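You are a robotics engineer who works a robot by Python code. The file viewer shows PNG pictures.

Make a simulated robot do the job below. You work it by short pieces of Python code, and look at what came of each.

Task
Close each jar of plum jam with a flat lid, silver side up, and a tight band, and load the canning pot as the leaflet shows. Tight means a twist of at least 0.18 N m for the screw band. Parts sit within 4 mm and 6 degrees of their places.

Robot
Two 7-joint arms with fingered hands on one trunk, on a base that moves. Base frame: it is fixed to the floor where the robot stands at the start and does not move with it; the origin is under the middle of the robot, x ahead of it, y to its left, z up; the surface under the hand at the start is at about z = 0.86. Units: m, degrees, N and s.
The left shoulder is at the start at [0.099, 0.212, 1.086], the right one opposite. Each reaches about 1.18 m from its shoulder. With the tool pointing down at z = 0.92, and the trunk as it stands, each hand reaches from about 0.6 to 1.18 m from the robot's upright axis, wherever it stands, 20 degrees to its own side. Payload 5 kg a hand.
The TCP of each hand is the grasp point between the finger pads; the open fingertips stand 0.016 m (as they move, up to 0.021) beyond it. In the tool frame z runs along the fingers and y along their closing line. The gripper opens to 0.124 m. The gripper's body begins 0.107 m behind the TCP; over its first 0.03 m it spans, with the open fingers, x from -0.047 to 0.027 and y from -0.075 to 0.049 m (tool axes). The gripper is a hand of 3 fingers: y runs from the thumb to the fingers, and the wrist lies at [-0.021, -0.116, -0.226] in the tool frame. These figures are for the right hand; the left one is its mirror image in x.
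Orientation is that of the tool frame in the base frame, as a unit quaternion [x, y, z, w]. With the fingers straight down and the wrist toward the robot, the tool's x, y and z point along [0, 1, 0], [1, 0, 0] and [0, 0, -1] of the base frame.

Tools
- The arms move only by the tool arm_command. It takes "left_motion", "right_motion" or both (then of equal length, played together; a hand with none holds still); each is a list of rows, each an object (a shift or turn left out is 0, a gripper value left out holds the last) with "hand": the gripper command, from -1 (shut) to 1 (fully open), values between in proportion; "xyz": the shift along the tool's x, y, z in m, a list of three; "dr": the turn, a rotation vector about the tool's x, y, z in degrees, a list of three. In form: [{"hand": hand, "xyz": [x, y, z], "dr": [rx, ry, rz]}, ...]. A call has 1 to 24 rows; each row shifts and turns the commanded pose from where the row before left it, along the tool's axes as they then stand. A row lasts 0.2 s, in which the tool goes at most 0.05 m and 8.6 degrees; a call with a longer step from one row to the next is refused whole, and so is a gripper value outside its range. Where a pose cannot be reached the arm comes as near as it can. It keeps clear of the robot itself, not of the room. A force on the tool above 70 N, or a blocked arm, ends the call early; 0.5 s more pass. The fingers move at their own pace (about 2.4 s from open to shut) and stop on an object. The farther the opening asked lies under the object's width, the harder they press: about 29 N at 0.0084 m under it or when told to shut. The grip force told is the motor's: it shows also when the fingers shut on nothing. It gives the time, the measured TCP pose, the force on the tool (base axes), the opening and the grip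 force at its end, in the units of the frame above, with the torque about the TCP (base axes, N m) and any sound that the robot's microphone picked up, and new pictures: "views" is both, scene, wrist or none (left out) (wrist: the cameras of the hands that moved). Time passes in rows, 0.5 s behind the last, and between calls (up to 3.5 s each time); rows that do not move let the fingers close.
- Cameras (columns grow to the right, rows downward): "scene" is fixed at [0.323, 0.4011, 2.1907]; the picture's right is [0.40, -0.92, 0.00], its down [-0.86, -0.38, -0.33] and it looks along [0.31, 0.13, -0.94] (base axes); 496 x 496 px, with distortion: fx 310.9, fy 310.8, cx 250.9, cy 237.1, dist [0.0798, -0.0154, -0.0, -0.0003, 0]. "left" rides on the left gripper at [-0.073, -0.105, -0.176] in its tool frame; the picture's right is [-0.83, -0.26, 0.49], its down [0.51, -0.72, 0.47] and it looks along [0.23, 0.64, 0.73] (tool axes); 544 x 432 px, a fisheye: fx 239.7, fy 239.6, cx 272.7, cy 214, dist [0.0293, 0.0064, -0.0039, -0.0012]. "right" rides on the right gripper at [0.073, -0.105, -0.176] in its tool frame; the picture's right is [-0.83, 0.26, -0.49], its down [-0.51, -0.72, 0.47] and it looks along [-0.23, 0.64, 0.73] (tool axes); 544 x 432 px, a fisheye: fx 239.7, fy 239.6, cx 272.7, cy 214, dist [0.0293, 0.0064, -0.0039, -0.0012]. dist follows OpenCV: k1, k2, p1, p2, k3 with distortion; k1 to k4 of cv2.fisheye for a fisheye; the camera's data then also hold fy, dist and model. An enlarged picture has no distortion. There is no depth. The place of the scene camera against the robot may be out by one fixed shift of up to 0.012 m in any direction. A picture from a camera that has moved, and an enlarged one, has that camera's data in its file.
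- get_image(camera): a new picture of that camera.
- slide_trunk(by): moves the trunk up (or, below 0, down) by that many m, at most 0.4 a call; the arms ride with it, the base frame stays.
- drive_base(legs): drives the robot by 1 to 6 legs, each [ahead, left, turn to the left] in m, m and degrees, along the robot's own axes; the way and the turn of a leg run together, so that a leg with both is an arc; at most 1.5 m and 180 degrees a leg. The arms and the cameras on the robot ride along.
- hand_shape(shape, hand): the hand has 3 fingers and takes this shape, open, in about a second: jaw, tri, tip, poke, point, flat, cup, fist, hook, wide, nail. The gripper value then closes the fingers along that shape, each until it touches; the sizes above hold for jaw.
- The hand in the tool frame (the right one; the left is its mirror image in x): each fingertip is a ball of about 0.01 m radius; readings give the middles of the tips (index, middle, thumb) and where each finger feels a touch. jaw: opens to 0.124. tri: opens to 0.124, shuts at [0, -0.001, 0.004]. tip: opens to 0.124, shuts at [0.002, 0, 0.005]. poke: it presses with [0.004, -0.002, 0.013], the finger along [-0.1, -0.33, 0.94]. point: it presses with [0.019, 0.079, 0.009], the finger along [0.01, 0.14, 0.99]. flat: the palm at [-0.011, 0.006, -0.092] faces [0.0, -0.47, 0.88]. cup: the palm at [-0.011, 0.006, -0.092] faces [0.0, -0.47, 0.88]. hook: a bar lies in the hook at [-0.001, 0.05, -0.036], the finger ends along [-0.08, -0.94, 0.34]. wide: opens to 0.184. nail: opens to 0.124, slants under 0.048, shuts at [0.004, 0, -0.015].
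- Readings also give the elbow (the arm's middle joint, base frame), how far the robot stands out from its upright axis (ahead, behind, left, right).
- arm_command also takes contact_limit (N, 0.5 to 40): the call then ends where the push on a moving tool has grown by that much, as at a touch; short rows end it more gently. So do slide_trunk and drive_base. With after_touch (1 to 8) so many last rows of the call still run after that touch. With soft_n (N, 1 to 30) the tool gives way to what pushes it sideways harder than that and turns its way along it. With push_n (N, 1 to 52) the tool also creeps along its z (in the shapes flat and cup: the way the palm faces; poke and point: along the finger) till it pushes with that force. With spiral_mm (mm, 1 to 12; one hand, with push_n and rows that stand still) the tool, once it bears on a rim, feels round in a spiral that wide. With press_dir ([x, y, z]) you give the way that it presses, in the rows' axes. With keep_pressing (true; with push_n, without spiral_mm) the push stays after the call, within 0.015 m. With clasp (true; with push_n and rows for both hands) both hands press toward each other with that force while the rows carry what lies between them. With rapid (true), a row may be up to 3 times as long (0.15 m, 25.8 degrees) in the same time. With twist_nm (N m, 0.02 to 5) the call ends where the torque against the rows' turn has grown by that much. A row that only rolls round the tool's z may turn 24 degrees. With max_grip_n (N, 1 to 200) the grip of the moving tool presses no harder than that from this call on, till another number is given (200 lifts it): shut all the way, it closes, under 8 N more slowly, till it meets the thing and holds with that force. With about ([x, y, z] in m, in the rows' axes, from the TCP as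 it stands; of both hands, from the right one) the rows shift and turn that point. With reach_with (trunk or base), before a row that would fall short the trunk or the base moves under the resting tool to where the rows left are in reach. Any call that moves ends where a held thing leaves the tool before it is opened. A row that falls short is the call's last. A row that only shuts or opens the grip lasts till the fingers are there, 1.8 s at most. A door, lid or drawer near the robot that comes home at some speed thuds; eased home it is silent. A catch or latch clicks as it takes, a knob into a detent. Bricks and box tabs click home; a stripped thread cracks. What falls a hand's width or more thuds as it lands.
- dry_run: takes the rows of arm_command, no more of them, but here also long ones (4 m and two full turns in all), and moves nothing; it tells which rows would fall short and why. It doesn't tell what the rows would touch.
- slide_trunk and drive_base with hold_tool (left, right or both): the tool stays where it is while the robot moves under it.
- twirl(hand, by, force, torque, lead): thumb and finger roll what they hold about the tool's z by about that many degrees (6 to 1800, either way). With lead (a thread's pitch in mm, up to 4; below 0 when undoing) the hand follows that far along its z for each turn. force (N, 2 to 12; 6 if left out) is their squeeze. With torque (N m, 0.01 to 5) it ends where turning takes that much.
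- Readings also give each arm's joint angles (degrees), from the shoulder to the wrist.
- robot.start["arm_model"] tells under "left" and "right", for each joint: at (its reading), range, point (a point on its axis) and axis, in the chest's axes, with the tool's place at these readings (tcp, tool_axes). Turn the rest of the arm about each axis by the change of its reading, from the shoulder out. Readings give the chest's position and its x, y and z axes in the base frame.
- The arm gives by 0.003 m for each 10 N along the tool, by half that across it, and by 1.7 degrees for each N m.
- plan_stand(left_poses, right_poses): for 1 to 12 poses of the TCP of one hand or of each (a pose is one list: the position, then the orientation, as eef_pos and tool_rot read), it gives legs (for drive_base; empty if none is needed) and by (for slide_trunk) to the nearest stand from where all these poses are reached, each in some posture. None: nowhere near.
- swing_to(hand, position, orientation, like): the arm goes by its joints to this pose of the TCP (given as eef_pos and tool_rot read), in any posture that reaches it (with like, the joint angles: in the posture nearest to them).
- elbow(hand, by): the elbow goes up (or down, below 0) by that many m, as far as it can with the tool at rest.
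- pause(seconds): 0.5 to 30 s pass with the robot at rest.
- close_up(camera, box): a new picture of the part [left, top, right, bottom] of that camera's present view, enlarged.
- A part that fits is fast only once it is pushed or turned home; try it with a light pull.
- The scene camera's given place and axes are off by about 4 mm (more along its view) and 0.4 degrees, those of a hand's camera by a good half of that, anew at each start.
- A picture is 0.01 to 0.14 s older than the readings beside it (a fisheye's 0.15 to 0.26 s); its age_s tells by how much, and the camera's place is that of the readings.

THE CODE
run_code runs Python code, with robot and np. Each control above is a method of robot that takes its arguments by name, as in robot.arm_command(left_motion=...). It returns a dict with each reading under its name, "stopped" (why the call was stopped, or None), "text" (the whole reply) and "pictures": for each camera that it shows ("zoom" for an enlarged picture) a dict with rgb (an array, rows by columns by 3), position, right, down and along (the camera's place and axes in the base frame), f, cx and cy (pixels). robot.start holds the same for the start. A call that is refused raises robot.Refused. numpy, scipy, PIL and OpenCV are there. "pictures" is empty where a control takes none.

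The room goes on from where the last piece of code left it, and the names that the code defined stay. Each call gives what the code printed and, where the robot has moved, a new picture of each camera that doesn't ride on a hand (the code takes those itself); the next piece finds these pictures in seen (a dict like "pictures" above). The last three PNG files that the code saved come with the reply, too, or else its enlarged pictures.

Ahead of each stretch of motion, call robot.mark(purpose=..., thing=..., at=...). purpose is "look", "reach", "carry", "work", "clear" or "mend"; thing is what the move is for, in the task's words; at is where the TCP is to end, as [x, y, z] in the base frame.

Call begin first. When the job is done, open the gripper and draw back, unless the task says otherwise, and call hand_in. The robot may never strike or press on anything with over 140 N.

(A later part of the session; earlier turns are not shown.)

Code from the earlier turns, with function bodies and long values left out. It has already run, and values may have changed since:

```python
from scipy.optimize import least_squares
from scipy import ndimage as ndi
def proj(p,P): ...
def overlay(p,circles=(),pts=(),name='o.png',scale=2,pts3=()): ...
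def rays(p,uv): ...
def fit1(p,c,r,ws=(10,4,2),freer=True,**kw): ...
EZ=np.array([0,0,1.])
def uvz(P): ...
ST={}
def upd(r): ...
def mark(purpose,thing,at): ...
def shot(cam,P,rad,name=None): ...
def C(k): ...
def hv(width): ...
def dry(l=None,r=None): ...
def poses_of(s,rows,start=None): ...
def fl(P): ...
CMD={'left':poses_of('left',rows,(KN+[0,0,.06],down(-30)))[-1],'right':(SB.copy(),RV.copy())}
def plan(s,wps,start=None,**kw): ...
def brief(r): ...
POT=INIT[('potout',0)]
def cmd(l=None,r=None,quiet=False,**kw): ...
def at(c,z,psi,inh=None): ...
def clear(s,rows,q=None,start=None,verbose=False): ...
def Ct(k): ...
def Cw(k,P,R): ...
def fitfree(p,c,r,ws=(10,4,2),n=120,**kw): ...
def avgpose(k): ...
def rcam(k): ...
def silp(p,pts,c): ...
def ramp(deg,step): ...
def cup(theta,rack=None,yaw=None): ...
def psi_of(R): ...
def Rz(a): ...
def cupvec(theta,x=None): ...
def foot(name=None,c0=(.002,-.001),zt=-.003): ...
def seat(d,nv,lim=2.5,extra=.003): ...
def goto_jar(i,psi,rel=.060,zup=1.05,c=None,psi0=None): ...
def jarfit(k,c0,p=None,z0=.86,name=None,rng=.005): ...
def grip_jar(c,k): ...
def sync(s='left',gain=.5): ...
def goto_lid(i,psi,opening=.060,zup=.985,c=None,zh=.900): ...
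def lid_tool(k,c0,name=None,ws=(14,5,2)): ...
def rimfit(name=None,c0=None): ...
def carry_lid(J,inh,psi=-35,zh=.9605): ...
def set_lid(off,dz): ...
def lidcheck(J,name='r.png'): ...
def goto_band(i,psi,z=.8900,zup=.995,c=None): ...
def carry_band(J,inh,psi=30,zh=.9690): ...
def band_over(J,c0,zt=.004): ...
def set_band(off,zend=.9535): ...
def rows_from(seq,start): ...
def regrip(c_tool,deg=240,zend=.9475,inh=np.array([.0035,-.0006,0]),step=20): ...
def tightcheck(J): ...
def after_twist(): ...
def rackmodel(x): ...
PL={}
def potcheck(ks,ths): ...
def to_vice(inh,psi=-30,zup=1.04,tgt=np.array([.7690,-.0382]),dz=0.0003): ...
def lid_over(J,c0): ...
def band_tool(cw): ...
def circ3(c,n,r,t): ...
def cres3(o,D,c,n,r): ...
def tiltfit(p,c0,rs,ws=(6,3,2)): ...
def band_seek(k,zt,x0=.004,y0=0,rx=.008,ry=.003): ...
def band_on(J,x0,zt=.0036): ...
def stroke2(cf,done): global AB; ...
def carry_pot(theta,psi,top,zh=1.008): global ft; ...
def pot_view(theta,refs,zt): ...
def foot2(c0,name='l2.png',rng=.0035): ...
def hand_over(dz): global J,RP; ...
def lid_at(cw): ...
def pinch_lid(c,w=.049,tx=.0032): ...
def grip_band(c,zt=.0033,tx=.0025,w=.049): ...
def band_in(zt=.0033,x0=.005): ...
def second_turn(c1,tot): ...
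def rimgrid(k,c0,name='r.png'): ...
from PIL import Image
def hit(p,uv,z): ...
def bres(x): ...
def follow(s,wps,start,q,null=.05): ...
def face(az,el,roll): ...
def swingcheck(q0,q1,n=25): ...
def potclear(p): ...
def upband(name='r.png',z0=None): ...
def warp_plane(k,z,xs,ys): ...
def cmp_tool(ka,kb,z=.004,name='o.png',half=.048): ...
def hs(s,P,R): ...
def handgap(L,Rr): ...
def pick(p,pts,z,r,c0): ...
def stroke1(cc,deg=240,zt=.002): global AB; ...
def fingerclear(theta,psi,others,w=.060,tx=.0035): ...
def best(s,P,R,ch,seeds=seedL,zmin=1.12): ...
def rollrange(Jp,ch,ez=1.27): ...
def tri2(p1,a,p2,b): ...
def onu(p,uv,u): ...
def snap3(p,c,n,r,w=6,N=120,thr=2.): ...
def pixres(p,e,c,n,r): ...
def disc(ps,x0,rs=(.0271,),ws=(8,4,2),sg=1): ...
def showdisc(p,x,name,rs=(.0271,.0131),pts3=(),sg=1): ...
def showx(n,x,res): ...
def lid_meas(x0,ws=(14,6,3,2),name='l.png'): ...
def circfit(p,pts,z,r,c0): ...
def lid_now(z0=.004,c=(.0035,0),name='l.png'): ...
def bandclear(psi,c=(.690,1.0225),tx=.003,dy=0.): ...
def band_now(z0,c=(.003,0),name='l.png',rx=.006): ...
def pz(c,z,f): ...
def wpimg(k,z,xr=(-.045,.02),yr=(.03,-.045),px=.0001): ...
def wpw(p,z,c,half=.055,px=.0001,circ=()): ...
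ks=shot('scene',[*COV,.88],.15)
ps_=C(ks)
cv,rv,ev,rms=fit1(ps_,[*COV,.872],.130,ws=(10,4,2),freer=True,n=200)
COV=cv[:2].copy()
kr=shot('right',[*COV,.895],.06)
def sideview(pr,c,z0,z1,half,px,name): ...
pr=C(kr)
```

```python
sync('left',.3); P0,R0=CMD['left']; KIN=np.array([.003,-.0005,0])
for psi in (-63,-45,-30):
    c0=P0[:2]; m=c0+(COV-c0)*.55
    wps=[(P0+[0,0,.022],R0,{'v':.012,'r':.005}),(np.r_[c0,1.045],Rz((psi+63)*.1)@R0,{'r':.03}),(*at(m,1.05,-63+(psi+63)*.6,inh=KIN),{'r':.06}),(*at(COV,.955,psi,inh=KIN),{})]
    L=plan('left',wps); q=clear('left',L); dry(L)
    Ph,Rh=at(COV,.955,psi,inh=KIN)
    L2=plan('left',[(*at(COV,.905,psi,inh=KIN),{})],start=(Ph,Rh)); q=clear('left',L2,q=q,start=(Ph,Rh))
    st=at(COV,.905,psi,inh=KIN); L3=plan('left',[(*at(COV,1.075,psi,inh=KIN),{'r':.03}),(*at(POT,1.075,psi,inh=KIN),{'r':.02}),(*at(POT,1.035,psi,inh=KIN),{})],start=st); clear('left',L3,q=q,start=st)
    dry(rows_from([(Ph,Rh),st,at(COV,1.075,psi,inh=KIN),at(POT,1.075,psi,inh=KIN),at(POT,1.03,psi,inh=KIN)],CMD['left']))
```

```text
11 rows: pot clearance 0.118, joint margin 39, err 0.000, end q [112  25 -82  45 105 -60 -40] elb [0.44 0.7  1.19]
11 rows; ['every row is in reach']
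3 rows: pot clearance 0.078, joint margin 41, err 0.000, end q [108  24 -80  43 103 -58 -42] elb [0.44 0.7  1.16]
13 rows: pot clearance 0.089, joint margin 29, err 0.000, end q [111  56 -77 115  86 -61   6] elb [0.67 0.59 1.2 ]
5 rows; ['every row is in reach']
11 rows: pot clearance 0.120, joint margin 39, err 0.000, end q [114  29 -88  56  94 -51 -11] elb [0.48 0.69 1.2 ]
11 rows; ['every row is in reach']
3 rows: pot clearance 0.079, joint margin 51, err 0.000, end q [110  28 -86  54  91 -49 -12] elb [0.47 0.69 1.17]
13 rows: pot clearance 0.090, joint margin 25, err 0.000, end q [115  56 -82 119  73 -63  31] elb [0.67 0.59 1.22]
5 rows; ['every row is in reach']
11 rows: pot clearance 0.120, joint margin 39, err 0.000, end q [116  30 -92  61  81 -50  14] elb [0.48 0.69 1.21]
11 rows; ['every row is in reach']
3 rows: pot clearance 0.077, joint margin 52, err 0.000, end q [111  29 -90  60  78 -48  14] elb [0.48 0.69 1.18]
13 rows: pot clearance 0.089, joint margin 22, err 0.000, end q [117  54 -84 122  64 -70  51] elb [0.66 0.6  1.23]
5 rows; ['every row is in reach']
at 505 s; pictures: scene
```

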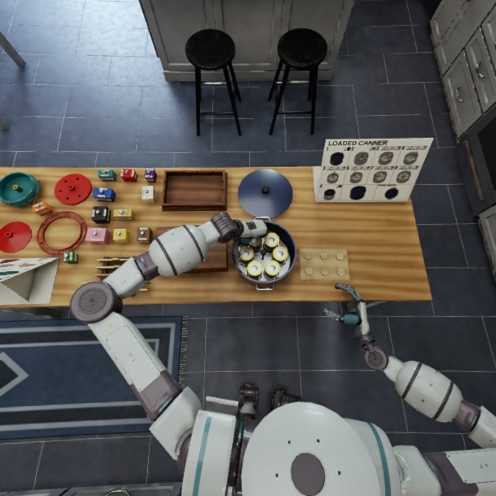

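```python
P0,R0=CMD['left']; up=R0.T@EZ
mark('clear','jar of plum jam',P0+[0,0,.06])
r=cmd([{'hand':hv(.064)},{},{'xyz':fl(up*.006)},{'xyz':fl(up*.014)},{'xyz':fl(up*.024)},{'xyz':fl(up*.016)}])
kk=shot('left',[*POT,.97],.15); P,R=avgpose(kk); p=Cw(kk,P,R)
co,eo,rms=fitfree(p,[.6796,.4944,.9965],.1294,ws=(16,8,4,2)); print('rim outer',co,len(eo),rms)
cir=[(co,.1294)]; pts=[eo]
for t in range(30,390,60):
    b1,e1,r1=fitfree(p,np.r_[cup(t)+PL.get(t,0),.9615],.0305,ws=(8,3,2)); cir.append((b1,.0305)); pts.append(e1)
    print(t,b1,len(e1),round(r1,2),'vs pot-centred place',((b1[:2]-cup(t,co[:2]))*1000).round(1))
overlay(p,cir,pts=np.vstack(pts),name='o.png')
```

```text
dev left [-1.9 -0.8 -1.9] [-0.05  0.15 -0.09]
t 508.0 stopped: None
  l uvz [0.2037 0.8832 1.0193] psi -63.1 F [0.1, 0.2, 0.3] T [0.01, 0.02, 0.0] w 0.0641 g 0.2 q [ 127   56 -100  105   98  -50   -6] elb [0.67 0.58 1.27]
  r uvz [-0.1018  0.6414  0.9244] psi -32.3 F [-0.7, 1.0, -0.1] T [0.05, 0.01, 0.04] w 0.0904 g 0.1 q [ 62  79 -77 135 124  34  18] elb [-0.54  0.16  1.13]
   left joints allow a turn about the tool's z of : [170.0, -170.0]
rim outer [0.6794 0.4929 0.9976] 98 0.1629268785684078
30 [0.7205 0.5484 0.9617] 114 0.3 vs pot-centred place [-0.9 -2. ]
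90 [0.6497 0.5581 0.9614] 120 0.18 vs pot-centred place [-1.   0.1]
150 [0.6068 0.5004 0.9619] 120 0.14 vs pot-centred place [-1.9 -0.2]
210 [0.6371 0.4354 0.9622] 120 0.07 vs pot-centred place [-0.3 -0.1]
270 [0.7055 0.4281 0.9622] 120 0.08 vs pot-centred place [-2.6  0.3]
330 [0.7489 0.4828 0.962 ] 120 0.06 vs pot-centred place [-1.2 -2.5]
at 508 s; pictures: scene, o.png
```

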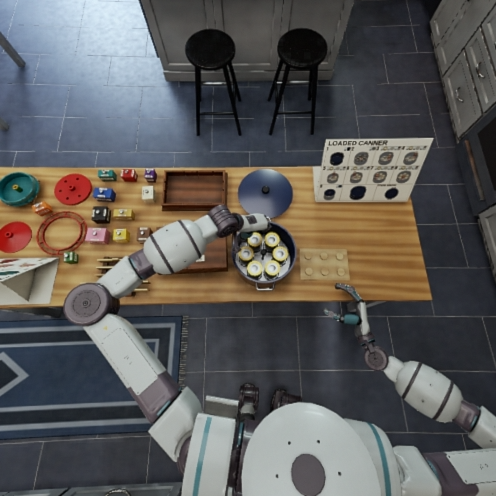

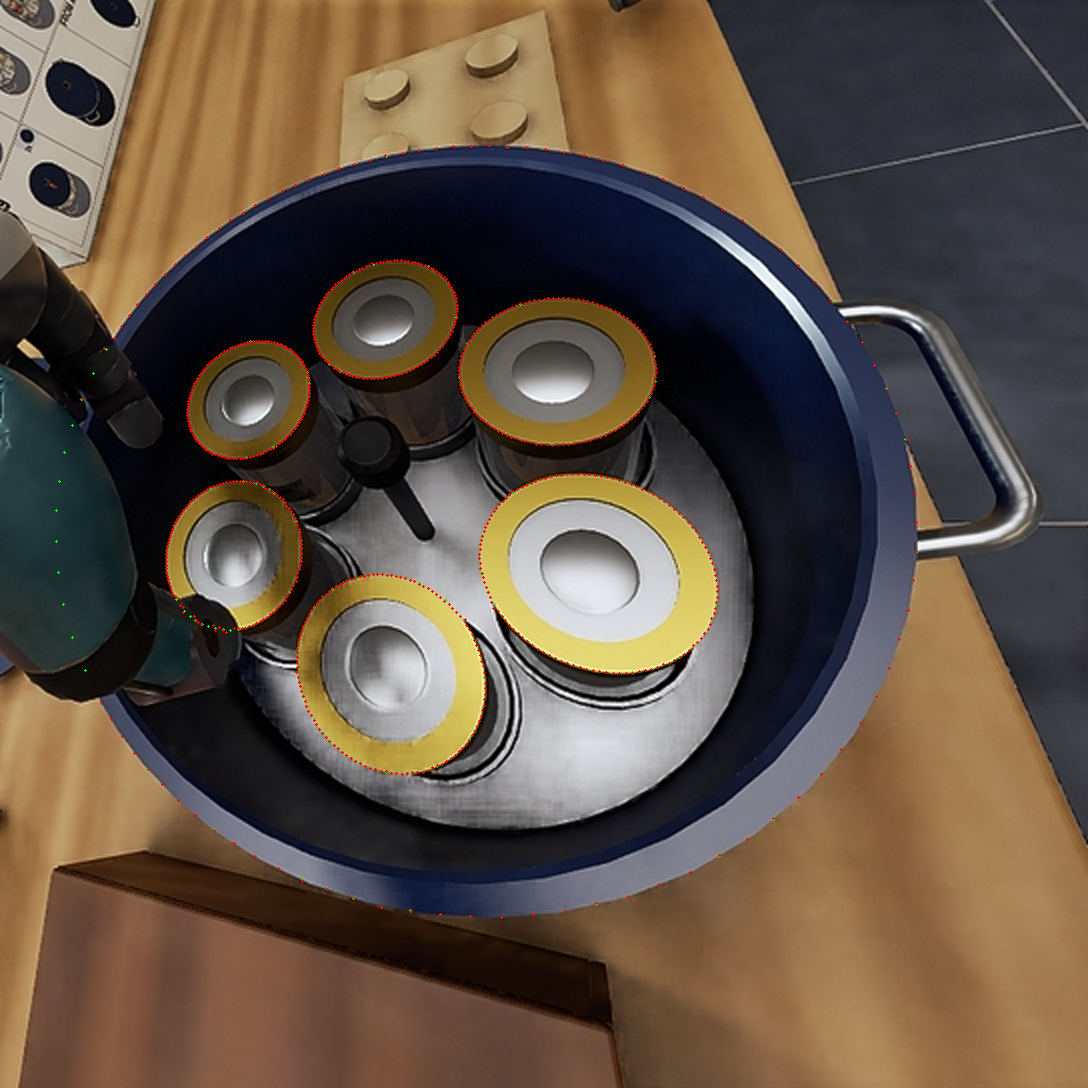

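```python
sync('left',.4); P0,R0=CMD['left']; c0=P0[:2]; psi=-50
m0=c0+(COV-c0)*.12; m=c0+(COV-c0)*.62
wps=[(*at(m0,1.048,-62,inh=KIN),{'r':.02}),(*at(m,1.045,-55,inh=KIN),{'r':.06}),(*at(COV,.955,psi,inh=KIN),{})]
L=plan('left',wps); q=clear('left',L)
for P,R in poses_of('left',L,CMD['left']): print(uvz(P).round(3),round(np.linalg.norm(P[:2]-POT),3))
mark('reach','cover of the canning pot',at(COV,.955,psi,inh=KIN)[0])
r=cmd(L)
r=upd(robot.hand_shape(shape='jaw',hand='left')); brief(r)
kl=shot('left',[*COV,.905],.04); P,R=avgpose(kl); p=Cw(kl,P,R)
c1,e,rms=fitfree(p,[*COV,.9125],.0135,ws=(30,10,4,2)); print(c1,len(e),rms)
overlay(p,[(c1,.0135),(c1-[0,0,.0045],.0177),(c1-[0,0,.0165],.0177)],pts=e,name='l.png')
kl2=shot('left',[*COV,.875],.15); p2=Cw(kl2,P,R)
c2,e2,rms2=fitfree(p2,[*COV,.872],.1295,ws=(16,8,4,2)); print('rim',c2,len(e2),rms2)
overlay(p2,[(c2,.1295)],pts=e2,name='o.png')
kr=shot('right',[*COV,.92],.09); sideview(C(kr),COV,.865,.99,.08,.00015,'r.png')
```

```text
8 rows: pot clearance 0.122, joint margin 42, err 0.000, end q [114  28 -88  52  99 -52 -20] elb [0.47 0.69 1.2 ]
[0.201 0.895 1.032] 0.081
[0.193 0.928 1.048] 0.109
[0.182 0.975 1.047] 0.154
[0.172 1.022 1.04 ] 0.201
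[0.162 1.065 1.02 ] 0.244
[0.154 1.101 0.989] 0.28
[0.149 1.127 0.965] 0.307
[0.146 1.138 0.955] 0.318
 dev left [ 0.3 -0.2 -2.3] [ 0.54 -0.31 -0.13]
t 510.0 stopped: None
  l uvz [0.1465 1.1379 0.9527] psi -50.1 F [-0.1, 0.2, -0.4] T [-0.02, 0.02, 0.01] w 0.064 g 0.0 q [117  28 -96  52 107 -49 -22] elb [0.47 0.7  1.22]
  r uvz [-0.1016  0.6418  0.9244] psi -32.3 F [0.5, 0.5, -0.3] T [0.01, -0.02, 0.0] w 0.0904 g 0.1 q [ 62  79 -77 135 124  34  18] elb [-0.54  0.16  1.13]
   left joints allow a turn about the tool's z of : [30.0, -130.0]
t 510.9 stopped: None
  l uvz [0.1467 1.1378 0.953 ] psi -50.2 F [-0.4, -0.1, 0.6] T [-0.01, -0.01, 0.0] w 0.1108 g 0.1 q [117  28 -97  52 107 -49 -21] elb [0.47 0.7  1.22]
  r uvz [-0.1016  0.6416  0.9246] psi -32.3 F [0.1, -0.2, 1.4] T [0.03, -0.01, -0.01] w 0.0904 g 0.0 q [ 62  79 -77 135 124  34  18] elb [-0.54  0.16  1.13]
[0.9807 0.6061 0.911 ] 108 0.5002481259397323
rim [0.9801 0.6057 0.8719] 100 0.2067153043423016
cam [0.5003 0.0293 1.0296] right dir [ 0.7694 -0.6388  0.    ]
at 513 s; pictures: scene, l.png, o.png, r.png
```

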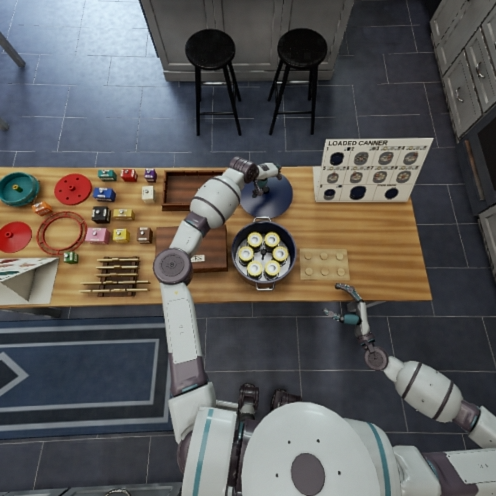

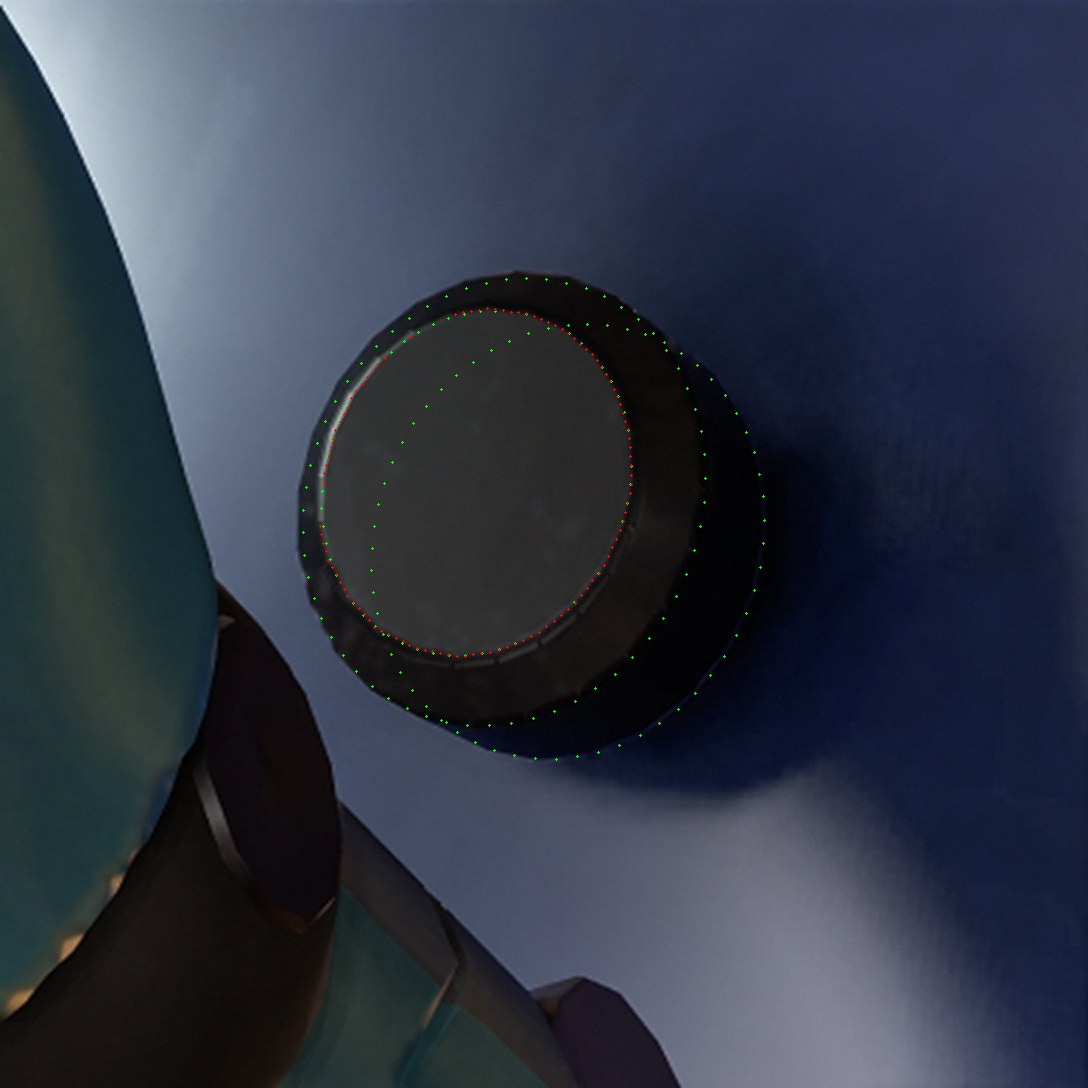

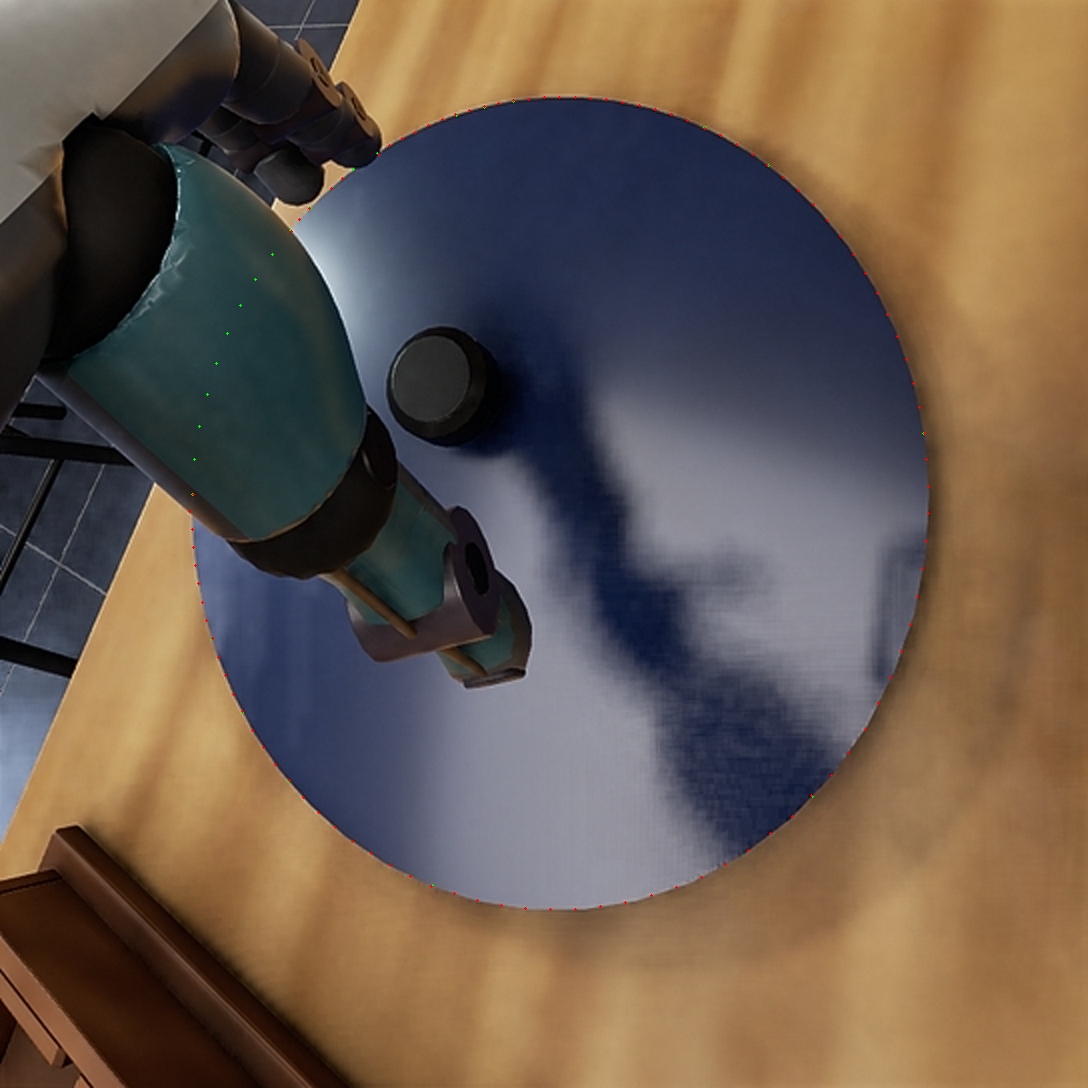

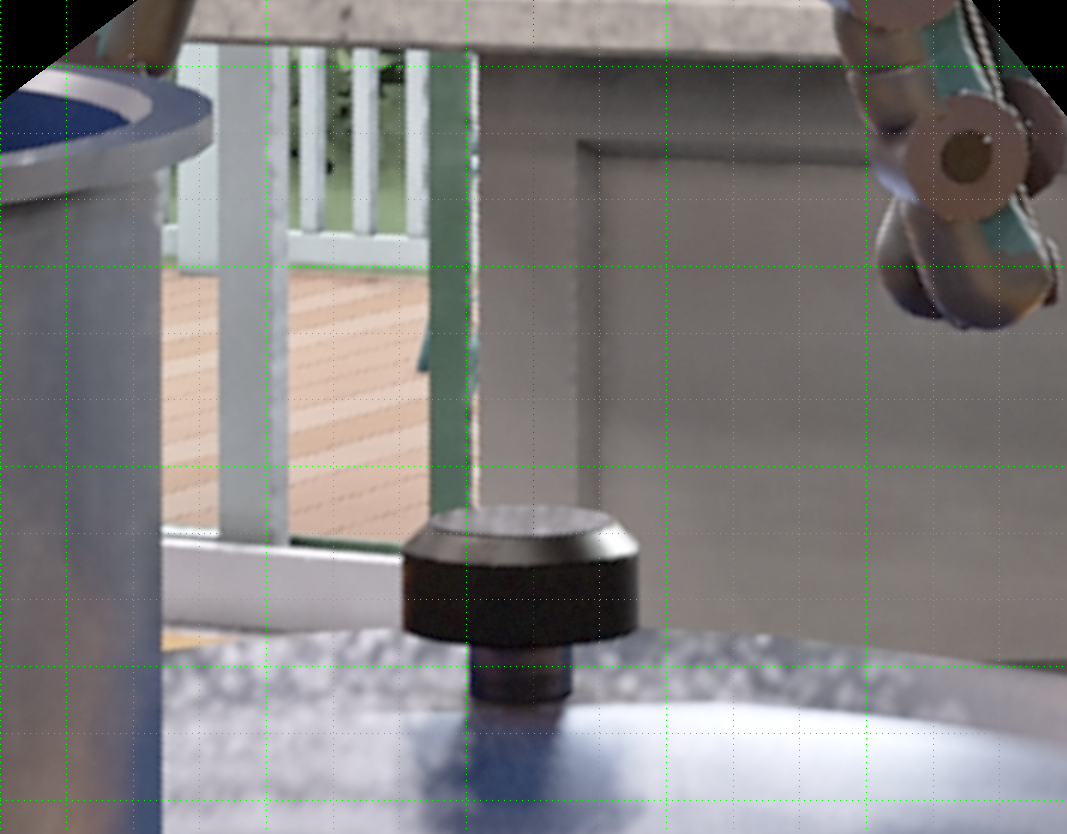

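```python
kw=np.array([.9802,.6058,.9055]); kt=R.T@(kw-P); sh=kt-np.array([.003,.0008,0]); print(sh*1000)
sync('left',.3); P0,R0=CMD['left']; mark('reach','cover of the canning pot',P0+R0@sh)
r=cmd([{'xyz':fl(sh*f),'hand':hv(.046)} for f in (.14,.24,.24,.2,.12,.06)]+[{}])
print(ST['left_fingertips'])
kl=shot('left',[*COV,.905],.04); P,R=avgpose(kl); p=Cw(kl,P,R)
c1,e,rms=fitfree(p,[.9803,.6058,.912],.0135,ws=(14,6,2)); print(c1,len(e),rms,'in tool',R.T@(c1-P)*1000)
overlay(p,[(c1,.0135),(c1-[0,0,.0045],.0177),(c1-[0,0,.0165],.0177)],pts=e,name='l.png')
kl2=shot('left',[*COV,.875],.15); p2=Cw(kl2,P,R)
c2,e2,rms2=fitfree(p2,[.9801,.6057,.872],.1295,ws=(16,8,4,2)); print('rim',c2,len(e2),rms2,'in tool',R.T@(c2-P)*1000)
kr=shot('right',[*COV,.91],.08); sideview(C(kr),COV,.875,.96,.06,.0001,'r.png')
```

```text
[ 2.7462  0.4981 47.4081]
 dev left [ 0.7 -1.3 -0.5] [ 0.07 -0.09 -0.13]
t 515.1 stopped: None
  l uvz [0.1484 1.1391 0.9065] psi -50.2 F [0.3, -0.2, 0.6] T [0.02, 0.0, 0.01] w 0.0468 g 0.0 q [114  27 -95  50 106 -47 -24] elb [0.46 0.7  1.19]
  r uvz [-0.1017  0.6416  0.9246] psi -32.3 F [-0.1, 0.2, 0.3] T [0.03, -0.02, 0.02] w 0.0904 g 0.1 q [ 62  79 -77 135 124  34  18] elb [-0.54  0.16  1.13]
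   left joints allow a turn about the tool's z of : [30.0, -120.0]
[[-0.0079, 0.0318, 0.005], [0.0163, 0.0328, 0.005], [0.0004, -0.0357, 0.0048]]
[0.9784 0.6061 0.914 ] 80 0.437168731173066 in tool [ 2.3193 -0.6761 -8.2433]
rim [0.9795 0.6058 0.8723] 105 0.21395322209434547 in tool [ 2.6468  0.3225 33.4797]
cam [0.5002 0.0293 1.0296] right dir [ 0.7693 -0.6389  0.    ]
at 515 s; pictures: scene, l.png, r.png
```

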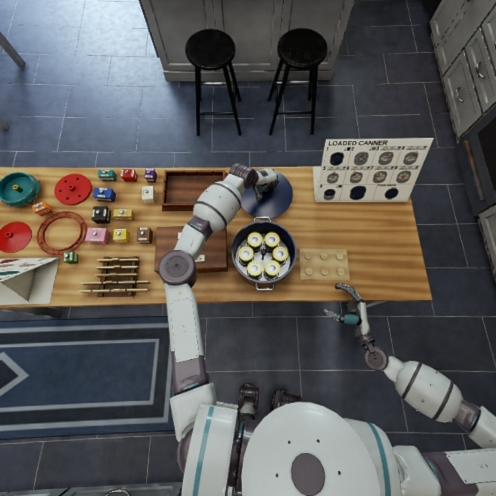

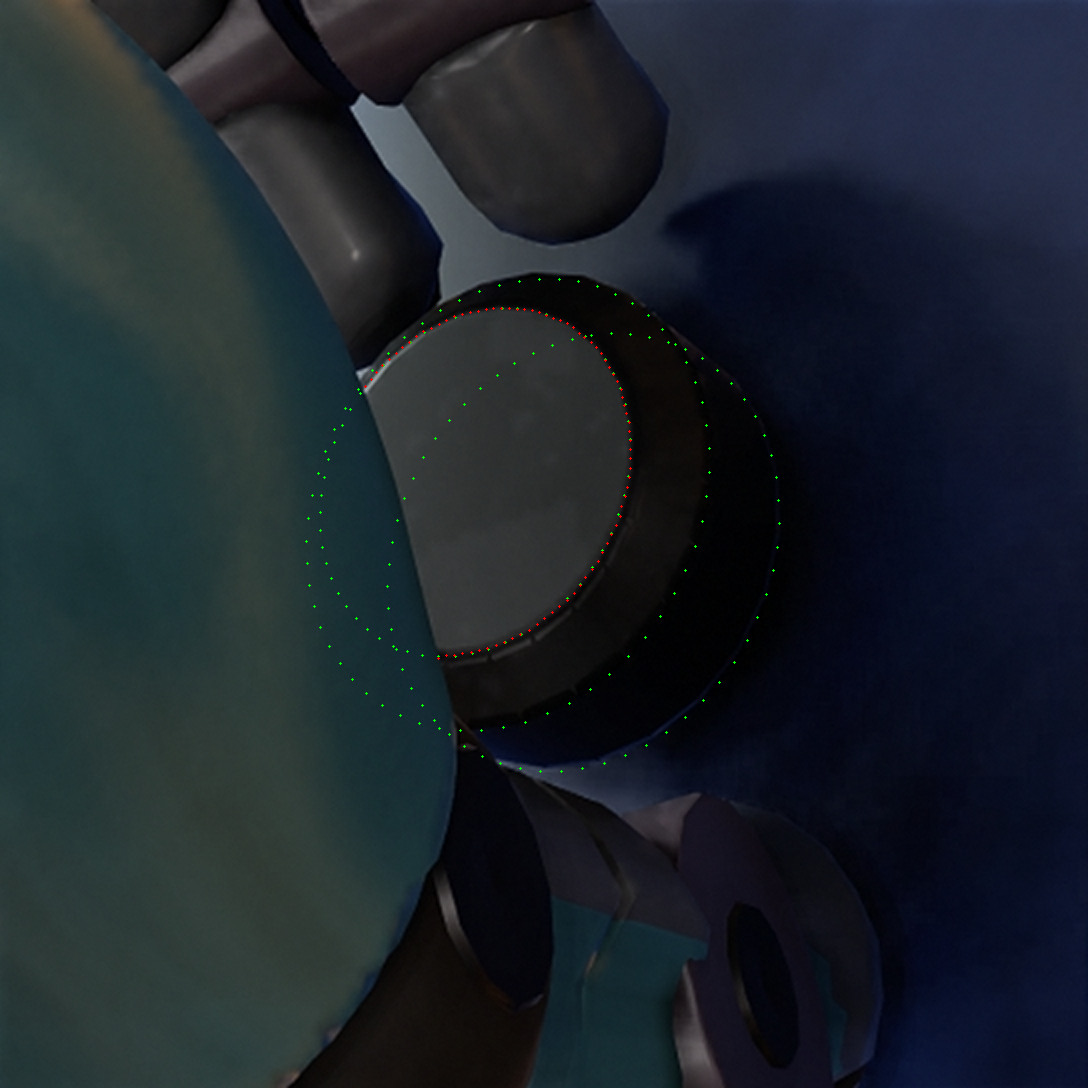

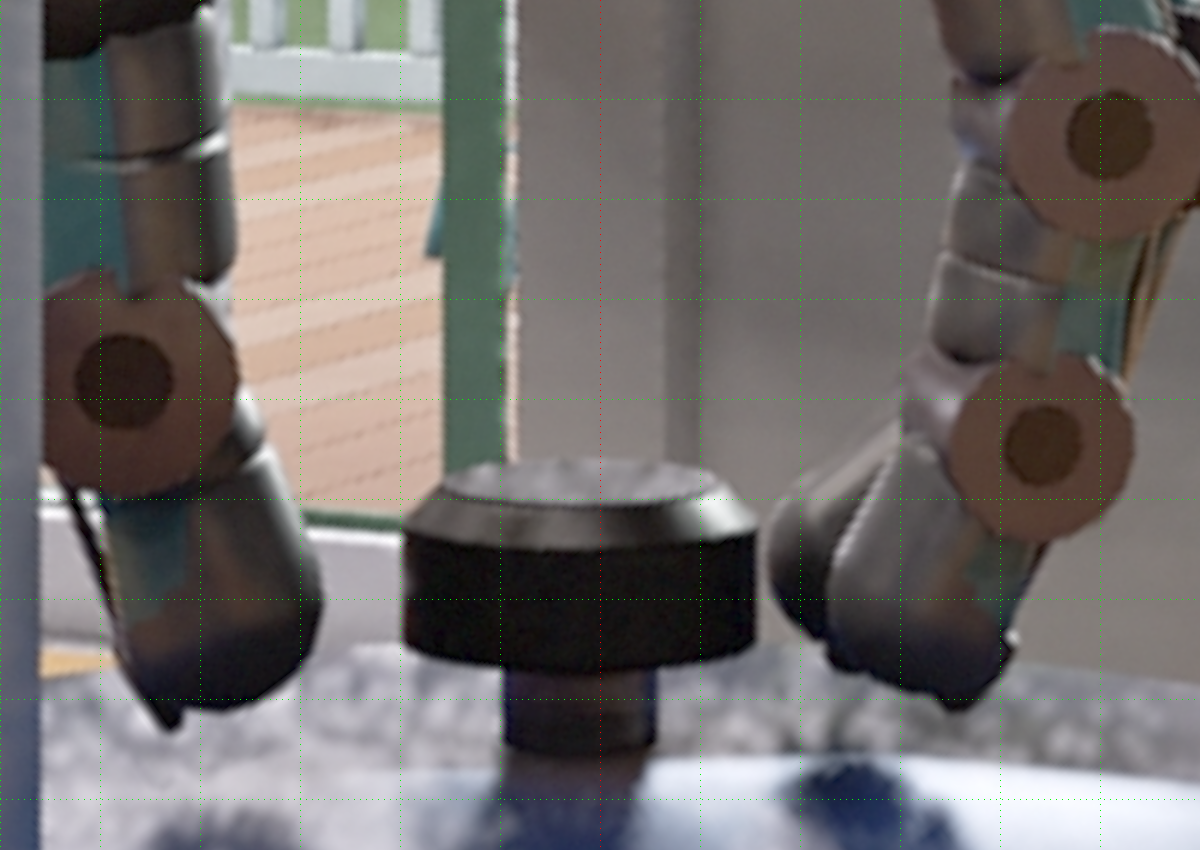

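```python
r=cmd([{'hand':hv(.021)},{}]); print(ST['left_fingertips'])
assert ST['left_gripper_force']>8
kc0=shot('left',[*COV,.875],.15)
sync('left',.3); P0,R0=CMD['left']; up=R0.T@EZ; mark('carry','cover of the canning pot',P0+[0,0,.02])
r=cmd([{'xyz':fl(up*d)} for d in (.004,.009,.007)]+[{},{}])
def ring5(p,c,n,r,ws=(16,8,4,2),N=160):
    """free circle: centre and normal, in the camera's frame of p"""
    c=np.array(c,float); n=np.array(n,float)/np.linalg.norm(n); o=np.array(p['position'])
    im=ndi.gaussian_filter(p['rgb'].astype(float),(1,1,0))
    for w in ws:
        a=np.cross(n,[1,0,0]); a/=np.linalg.norm(a); b=np.cross(n,a); t=np.linspace(0,2*np.pi,N,endpoint=False)[:,None]; d=np.cos(t)*a+np.sin(t)*b
        q=proj(p,c+r*d); q2=proj(p,c+(r+.0005)*d); nn=q2-q; nn/=np.linalg.norm(nn,axis=1)[:,None]; s=np.arange(-w,w+.01,.25); E=[]
        for qi,ni in zip(q,nn):
            xy=qi+s[:,None]*ni
            if xy.min()<2 or xy[:,0].max()>im.shape[1]-3 or xy[:,1].max()>im.shape[0]-3: continue
            v=np.stack([ndi.map_coordinates(im[...,k],[xy[:,1],xy[:,0]],order=1) for k in range(3)],1); g=np.linalg.norm(np.gradient(v,axis=0),axis=1)*4; i=g.argmax()
            if g[i]>4 and 0<i<len(s)-1: E.append(xy[i])
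        E=np.array(E); D=rays(p,E)
        def res(x):
            m=n+x[3]*a+x[4]*b; m/=np.linalg.norm(m); tt=((x[:3]-o)@m)/(D@m); X=o+tt[:,None]*D; return (np.linalg.norm(X-x[:3],axis=1)-r)/tt*p['f']
        sol=least_squares(res,np.r_[c,0,0],loss='cauchy',f_scale=.6,x_scale=[1e-3]*3+[1e-2]*2); c=sol.x[:3]; n=n+sol.x[3]*a+sol.x[4]*b; n/=np.linalg.norm(n)
    k=np.abs(sol.fun)<1.2; return c,n,E[k],np.sqrt(np.mean(sol.fun[k]**2))
kc1=shot('left',[*COV,.895],.15,'l.png')
for k in (kc0,kc1):
    c,n,E,rms=ring5(Ct(k),[.0027,.0003,.0335],[0,0,1],.1295); P,R=avgpose(k); print('cover in tool',(c*1000).round(1),'tilt',np.degrees(n[:2]).round(2),'world tilt',np.degrees((R@n)[:2]).round(2),len(E),round(rms,2))
kr=shot('right',[*COV,.90],.16); sideview(C(kr),COV,.83,.97,.15,.00025,'r.png')
```

```text
dev left [ 0.8 -0.9 -0.7] [ 0.07 -0.09 -0.07]
t 516.8 stopped: None
  l uvz [0.1485 1.1396 0.9063] psi -50.1 F [1.5, 0.0, -0.2] T [0.02, -0.04, 0.02] w 0.0272 g 15.4 q [114  27 -95  50 106 -47 -23] elb [0.46 0.7  1.19]
  r uvz [-0.1017  0.6418  0.9245] psi -32.3 F [1.1, 0.4, 0.4] T [-0.03, 0.04, 0.0] w 0.0904 g 0.0 q [ 62  79 -77 135 124  34  18] elb [-0.54  0.16  1.13]
   left_mean force : [0.61, 0.03, 0.18]
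   left_touch : [[-0.0052, 0.016, 0.0053], [0.0113, 0.0163, 0.0046], [0.0006, -0.0151, 0.0042]]
   right_mean force : [-0.02, 0.01, -0.02]
   left joints allow a turn about the tool's z of : [30.0, -120.0]
[[-0.0086, 0.0216, 0.0047], [0.0149, 0.0217, 0.0048], [-0.0012, -0.0241, 0.0029]]
 dev left [0.5 0.  0.5] [ 0.16 -0.08 -0.05]
t 518.2 stopped: None
  l uvz [0.1484 1.1402 0.9273] psi -50.1 F [0.3, -0.2, -4.5] T [-0.01, 0.0, -0.01] w 0.0261 g 18.0 q [116  27 -96  51 107 -48 -23] elb [0.46 0.7  1.21]
  r uvz [-0.1016  0.6421  0.9245] psi -32.3 F [-0.6, -0.2, -0.8] T [0.01, 0.04, -0.05] w 0.0904 g 0.0 q [ 62  79 -77 135 124  34  18] elb [-0.54  0.16  1.13]
   left_mean force : [0.2, -0.18, -3.83]
   left_touch : [[-0.0048, 0.0157, 0.005], [0.0125, 0.0165, 0.0048], [0.0003, -0.0163, 0.0028]]
   right_mean force : [0.18, -0.03, -0.03]
   left joints allow a turn about the tool's z of : [30.0, -120.0]
cover in tool [ 2.2 -0.1 33.5] tilt [0.25 0.14] world tilt [ 0.23 -0.02] 133 0.27
cover in tool [ 2.5 -0.7 33.9] tilt [-0.14 -0.44] world tilt [-0.55 -0.15] 128 0.24
cam [0.5006 0.0295 1.0296] right dir [ 0.7695 -0.6387  0.    ]
at 518 s; pictures: scene, l.png, r.png
```

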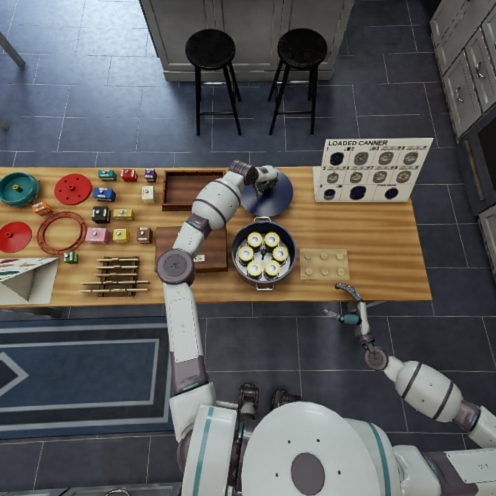

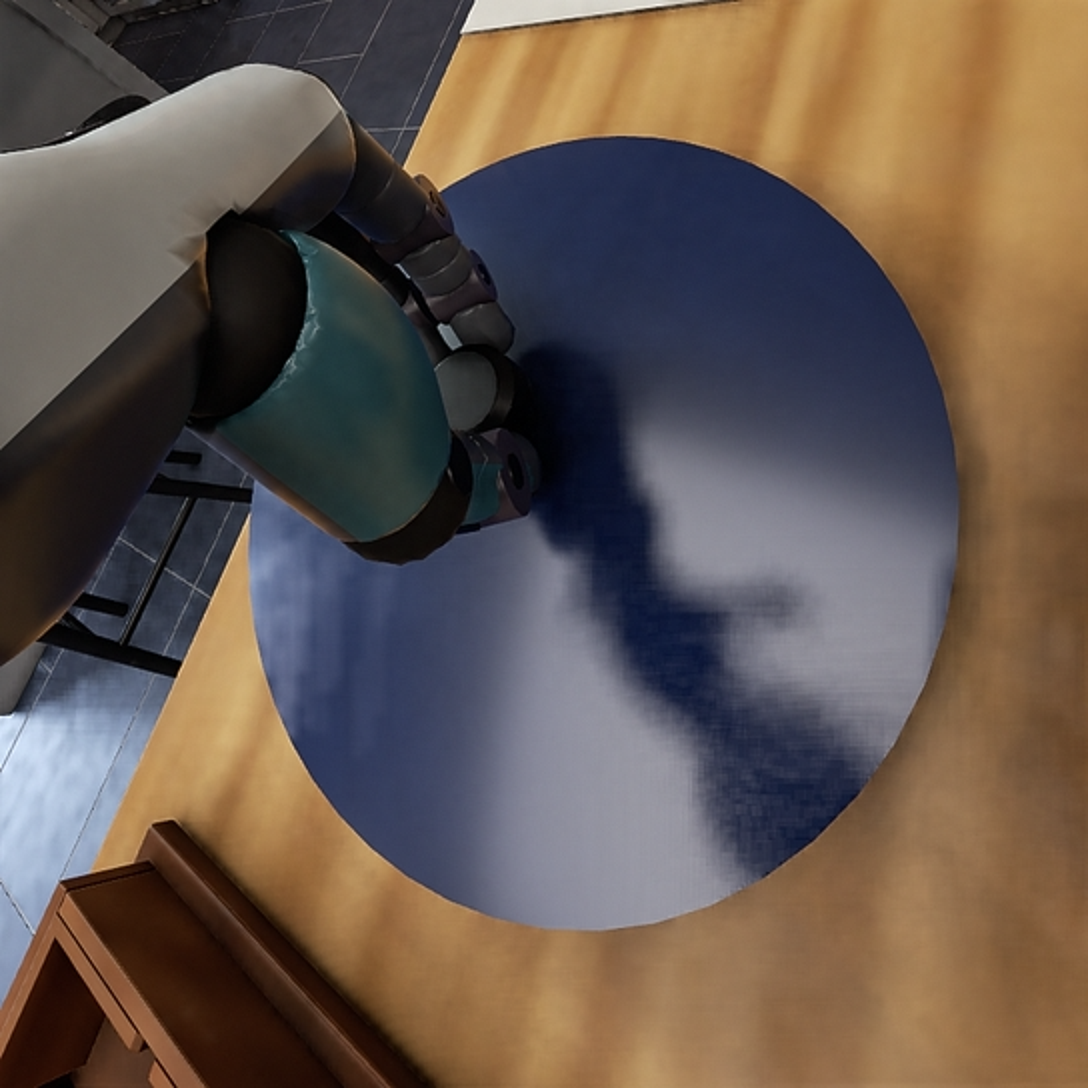

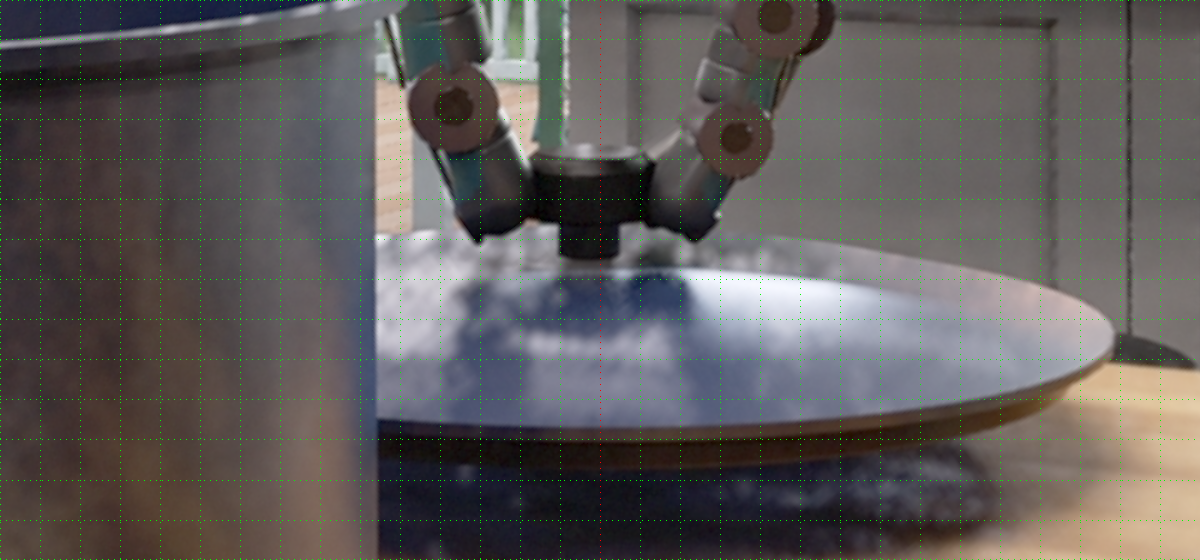

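```python
sync('left',.4); P0,R0=CMD['left']; cin=np.array([.0025,-.0007,.0339]); c0=(P0+R0@cin)[:2]; PC=np.array([.6795,.4935])
def pz(c,z): return np.r_[np.array(c)-(R0@cin)[:2],z],R0
wps=[(*pz(c0,1.075),{'r':.03}),(*pz(PC,1.08),{'r':.015}),(*pz(PC,1.055),{'v':.02})]
L=plan('left',wps,acc=.25,vmax=.042); clear('left',L); dry(L)
mg=9
for P,R in poses_of('left',L,CMD['left']):
    c=P+R@cin; dd=np.linalg.norm(c[:2]-PC); zb=c[2]-.0125
    g=min(np.hypot(max(0,dd-.1295-.168),max(0,zb-.986)),np.hypot(max(0,dd-.259),max(0,zb-.997))); mg=min(mg,g); print(uvz(P).round(3),round(g,3))
assert mg>.008
mark('carry','cover of the canning pot',pz(PC,1.055)[0])
r=cmd(L+[{}])
kc2=shot('left',[*PC,1.02],.16); P,R=avgpose(kc2)
c,n,E,rms=ring5(Ct(kc2),cin,[0,0,1],.1295); print('cover in tool',(c*1000).round(1),'tilt',np.degrees(n[:2]).round(2),'world tilt',np.degrees((R@n)[:2]).round(2),len(E),round(rms,2),'world',P+R@c)
cw=P+R@c
overlay(Cw(kc2,P,R),[(cw,.1295),(np.r_[PC,.997],.1294)],name='l.png')
ks=shot('scene',[*POT,1.0],.17); ps_=C(ks); cs_,rs_,es,rms=fit1(ps_,cw,.1295,ws=(10,4,2),freer=False,n=200); print('scene cover',cs_,len(es),rms)
overlay(ps_,[(cs_,.1295),(np.r_[.6788,.492,.997],.1294)],pts=es,name='s.png')
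kr=shot('right',[*PC,1.0],.17); sideview(C(kr),PC,.95,1.07,.15,.00025,'r.png')
```

```text
15 rows: pot clearance 0.114, joint margin 27, err 0.000, end q [121  56 -87 117  80 -60  24] elb [0.68 0.59 1.25]
15 rows; ['every row is in reach']
[0.148 1.14  0.937] 0.022
[0.148 1.14  0.957] 0.022
[0.148 1.14  0.987] 0.022
[0.148 1.14  1.026] 0.022
[0.149 1.134 1.066] 0.037
[0.151 1.096 1.076] 0.036
[0.153 1.055 1.076] 0.033
[0.156 1.014 1.077] 0.034
[0.159 0.973 1.078] 0.034
[0.161 0.932 1.078] 0.035
[0.164 0.891 1.079] 0.035
[0.166 0.854 1.079] 0.036
[0.168 0.828 1.078] 0.035
[0.168 0.821 1.063] 0.02
[0.168 0.821 1.055] 0.012
 dev left [-0.1  0.5  0.5] [-0.    0.08  0.07]
t 521.8 stopped: None
  l uvz [0.1679 0.8215 1.0555] psi -50.0 F [-0.3, 0.5, -3.9] T [0.0, 0.04, -0.01] w 0.0262 g 18.3 q [ 136   55 -105  117   84  -51   26] elb [0.67 0.58 1.31]
  r uvz [-0.1019  0.6419  0.9247] psi -32.3 F [0.3, -0.1, 0.6] T [-0.04, 0.02, -0.01] w 0.0904 g 0.1 q [ 62  79 -77 135 124  34  18] elb [-0.54  0.16  1.13]
   left_touch : [[-0.0059, 0.0162, 0.0048], [0.011, 0.0157, 0.0047], [-0.0016, -0.016, 0.0027]]
   left joints allow a turn about the tool's z of : [190.0, -160.0]
cover in tool [ 2.2 -0.8 34.2] tilt [ 0.08 -0.92] world tilt [-0.92  0.48] 129 0.27 world [0.6796 0.493  1.0211]
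scene cover [0.6788 0.4908 1.0211] 129 0.4977079069945398
cam [0.5005 0.0293 1.0298] right dir [ 0.9331 -0.3597  0.    ]
at 522 s; pictures: scene, l.png, s.png, r.png
```

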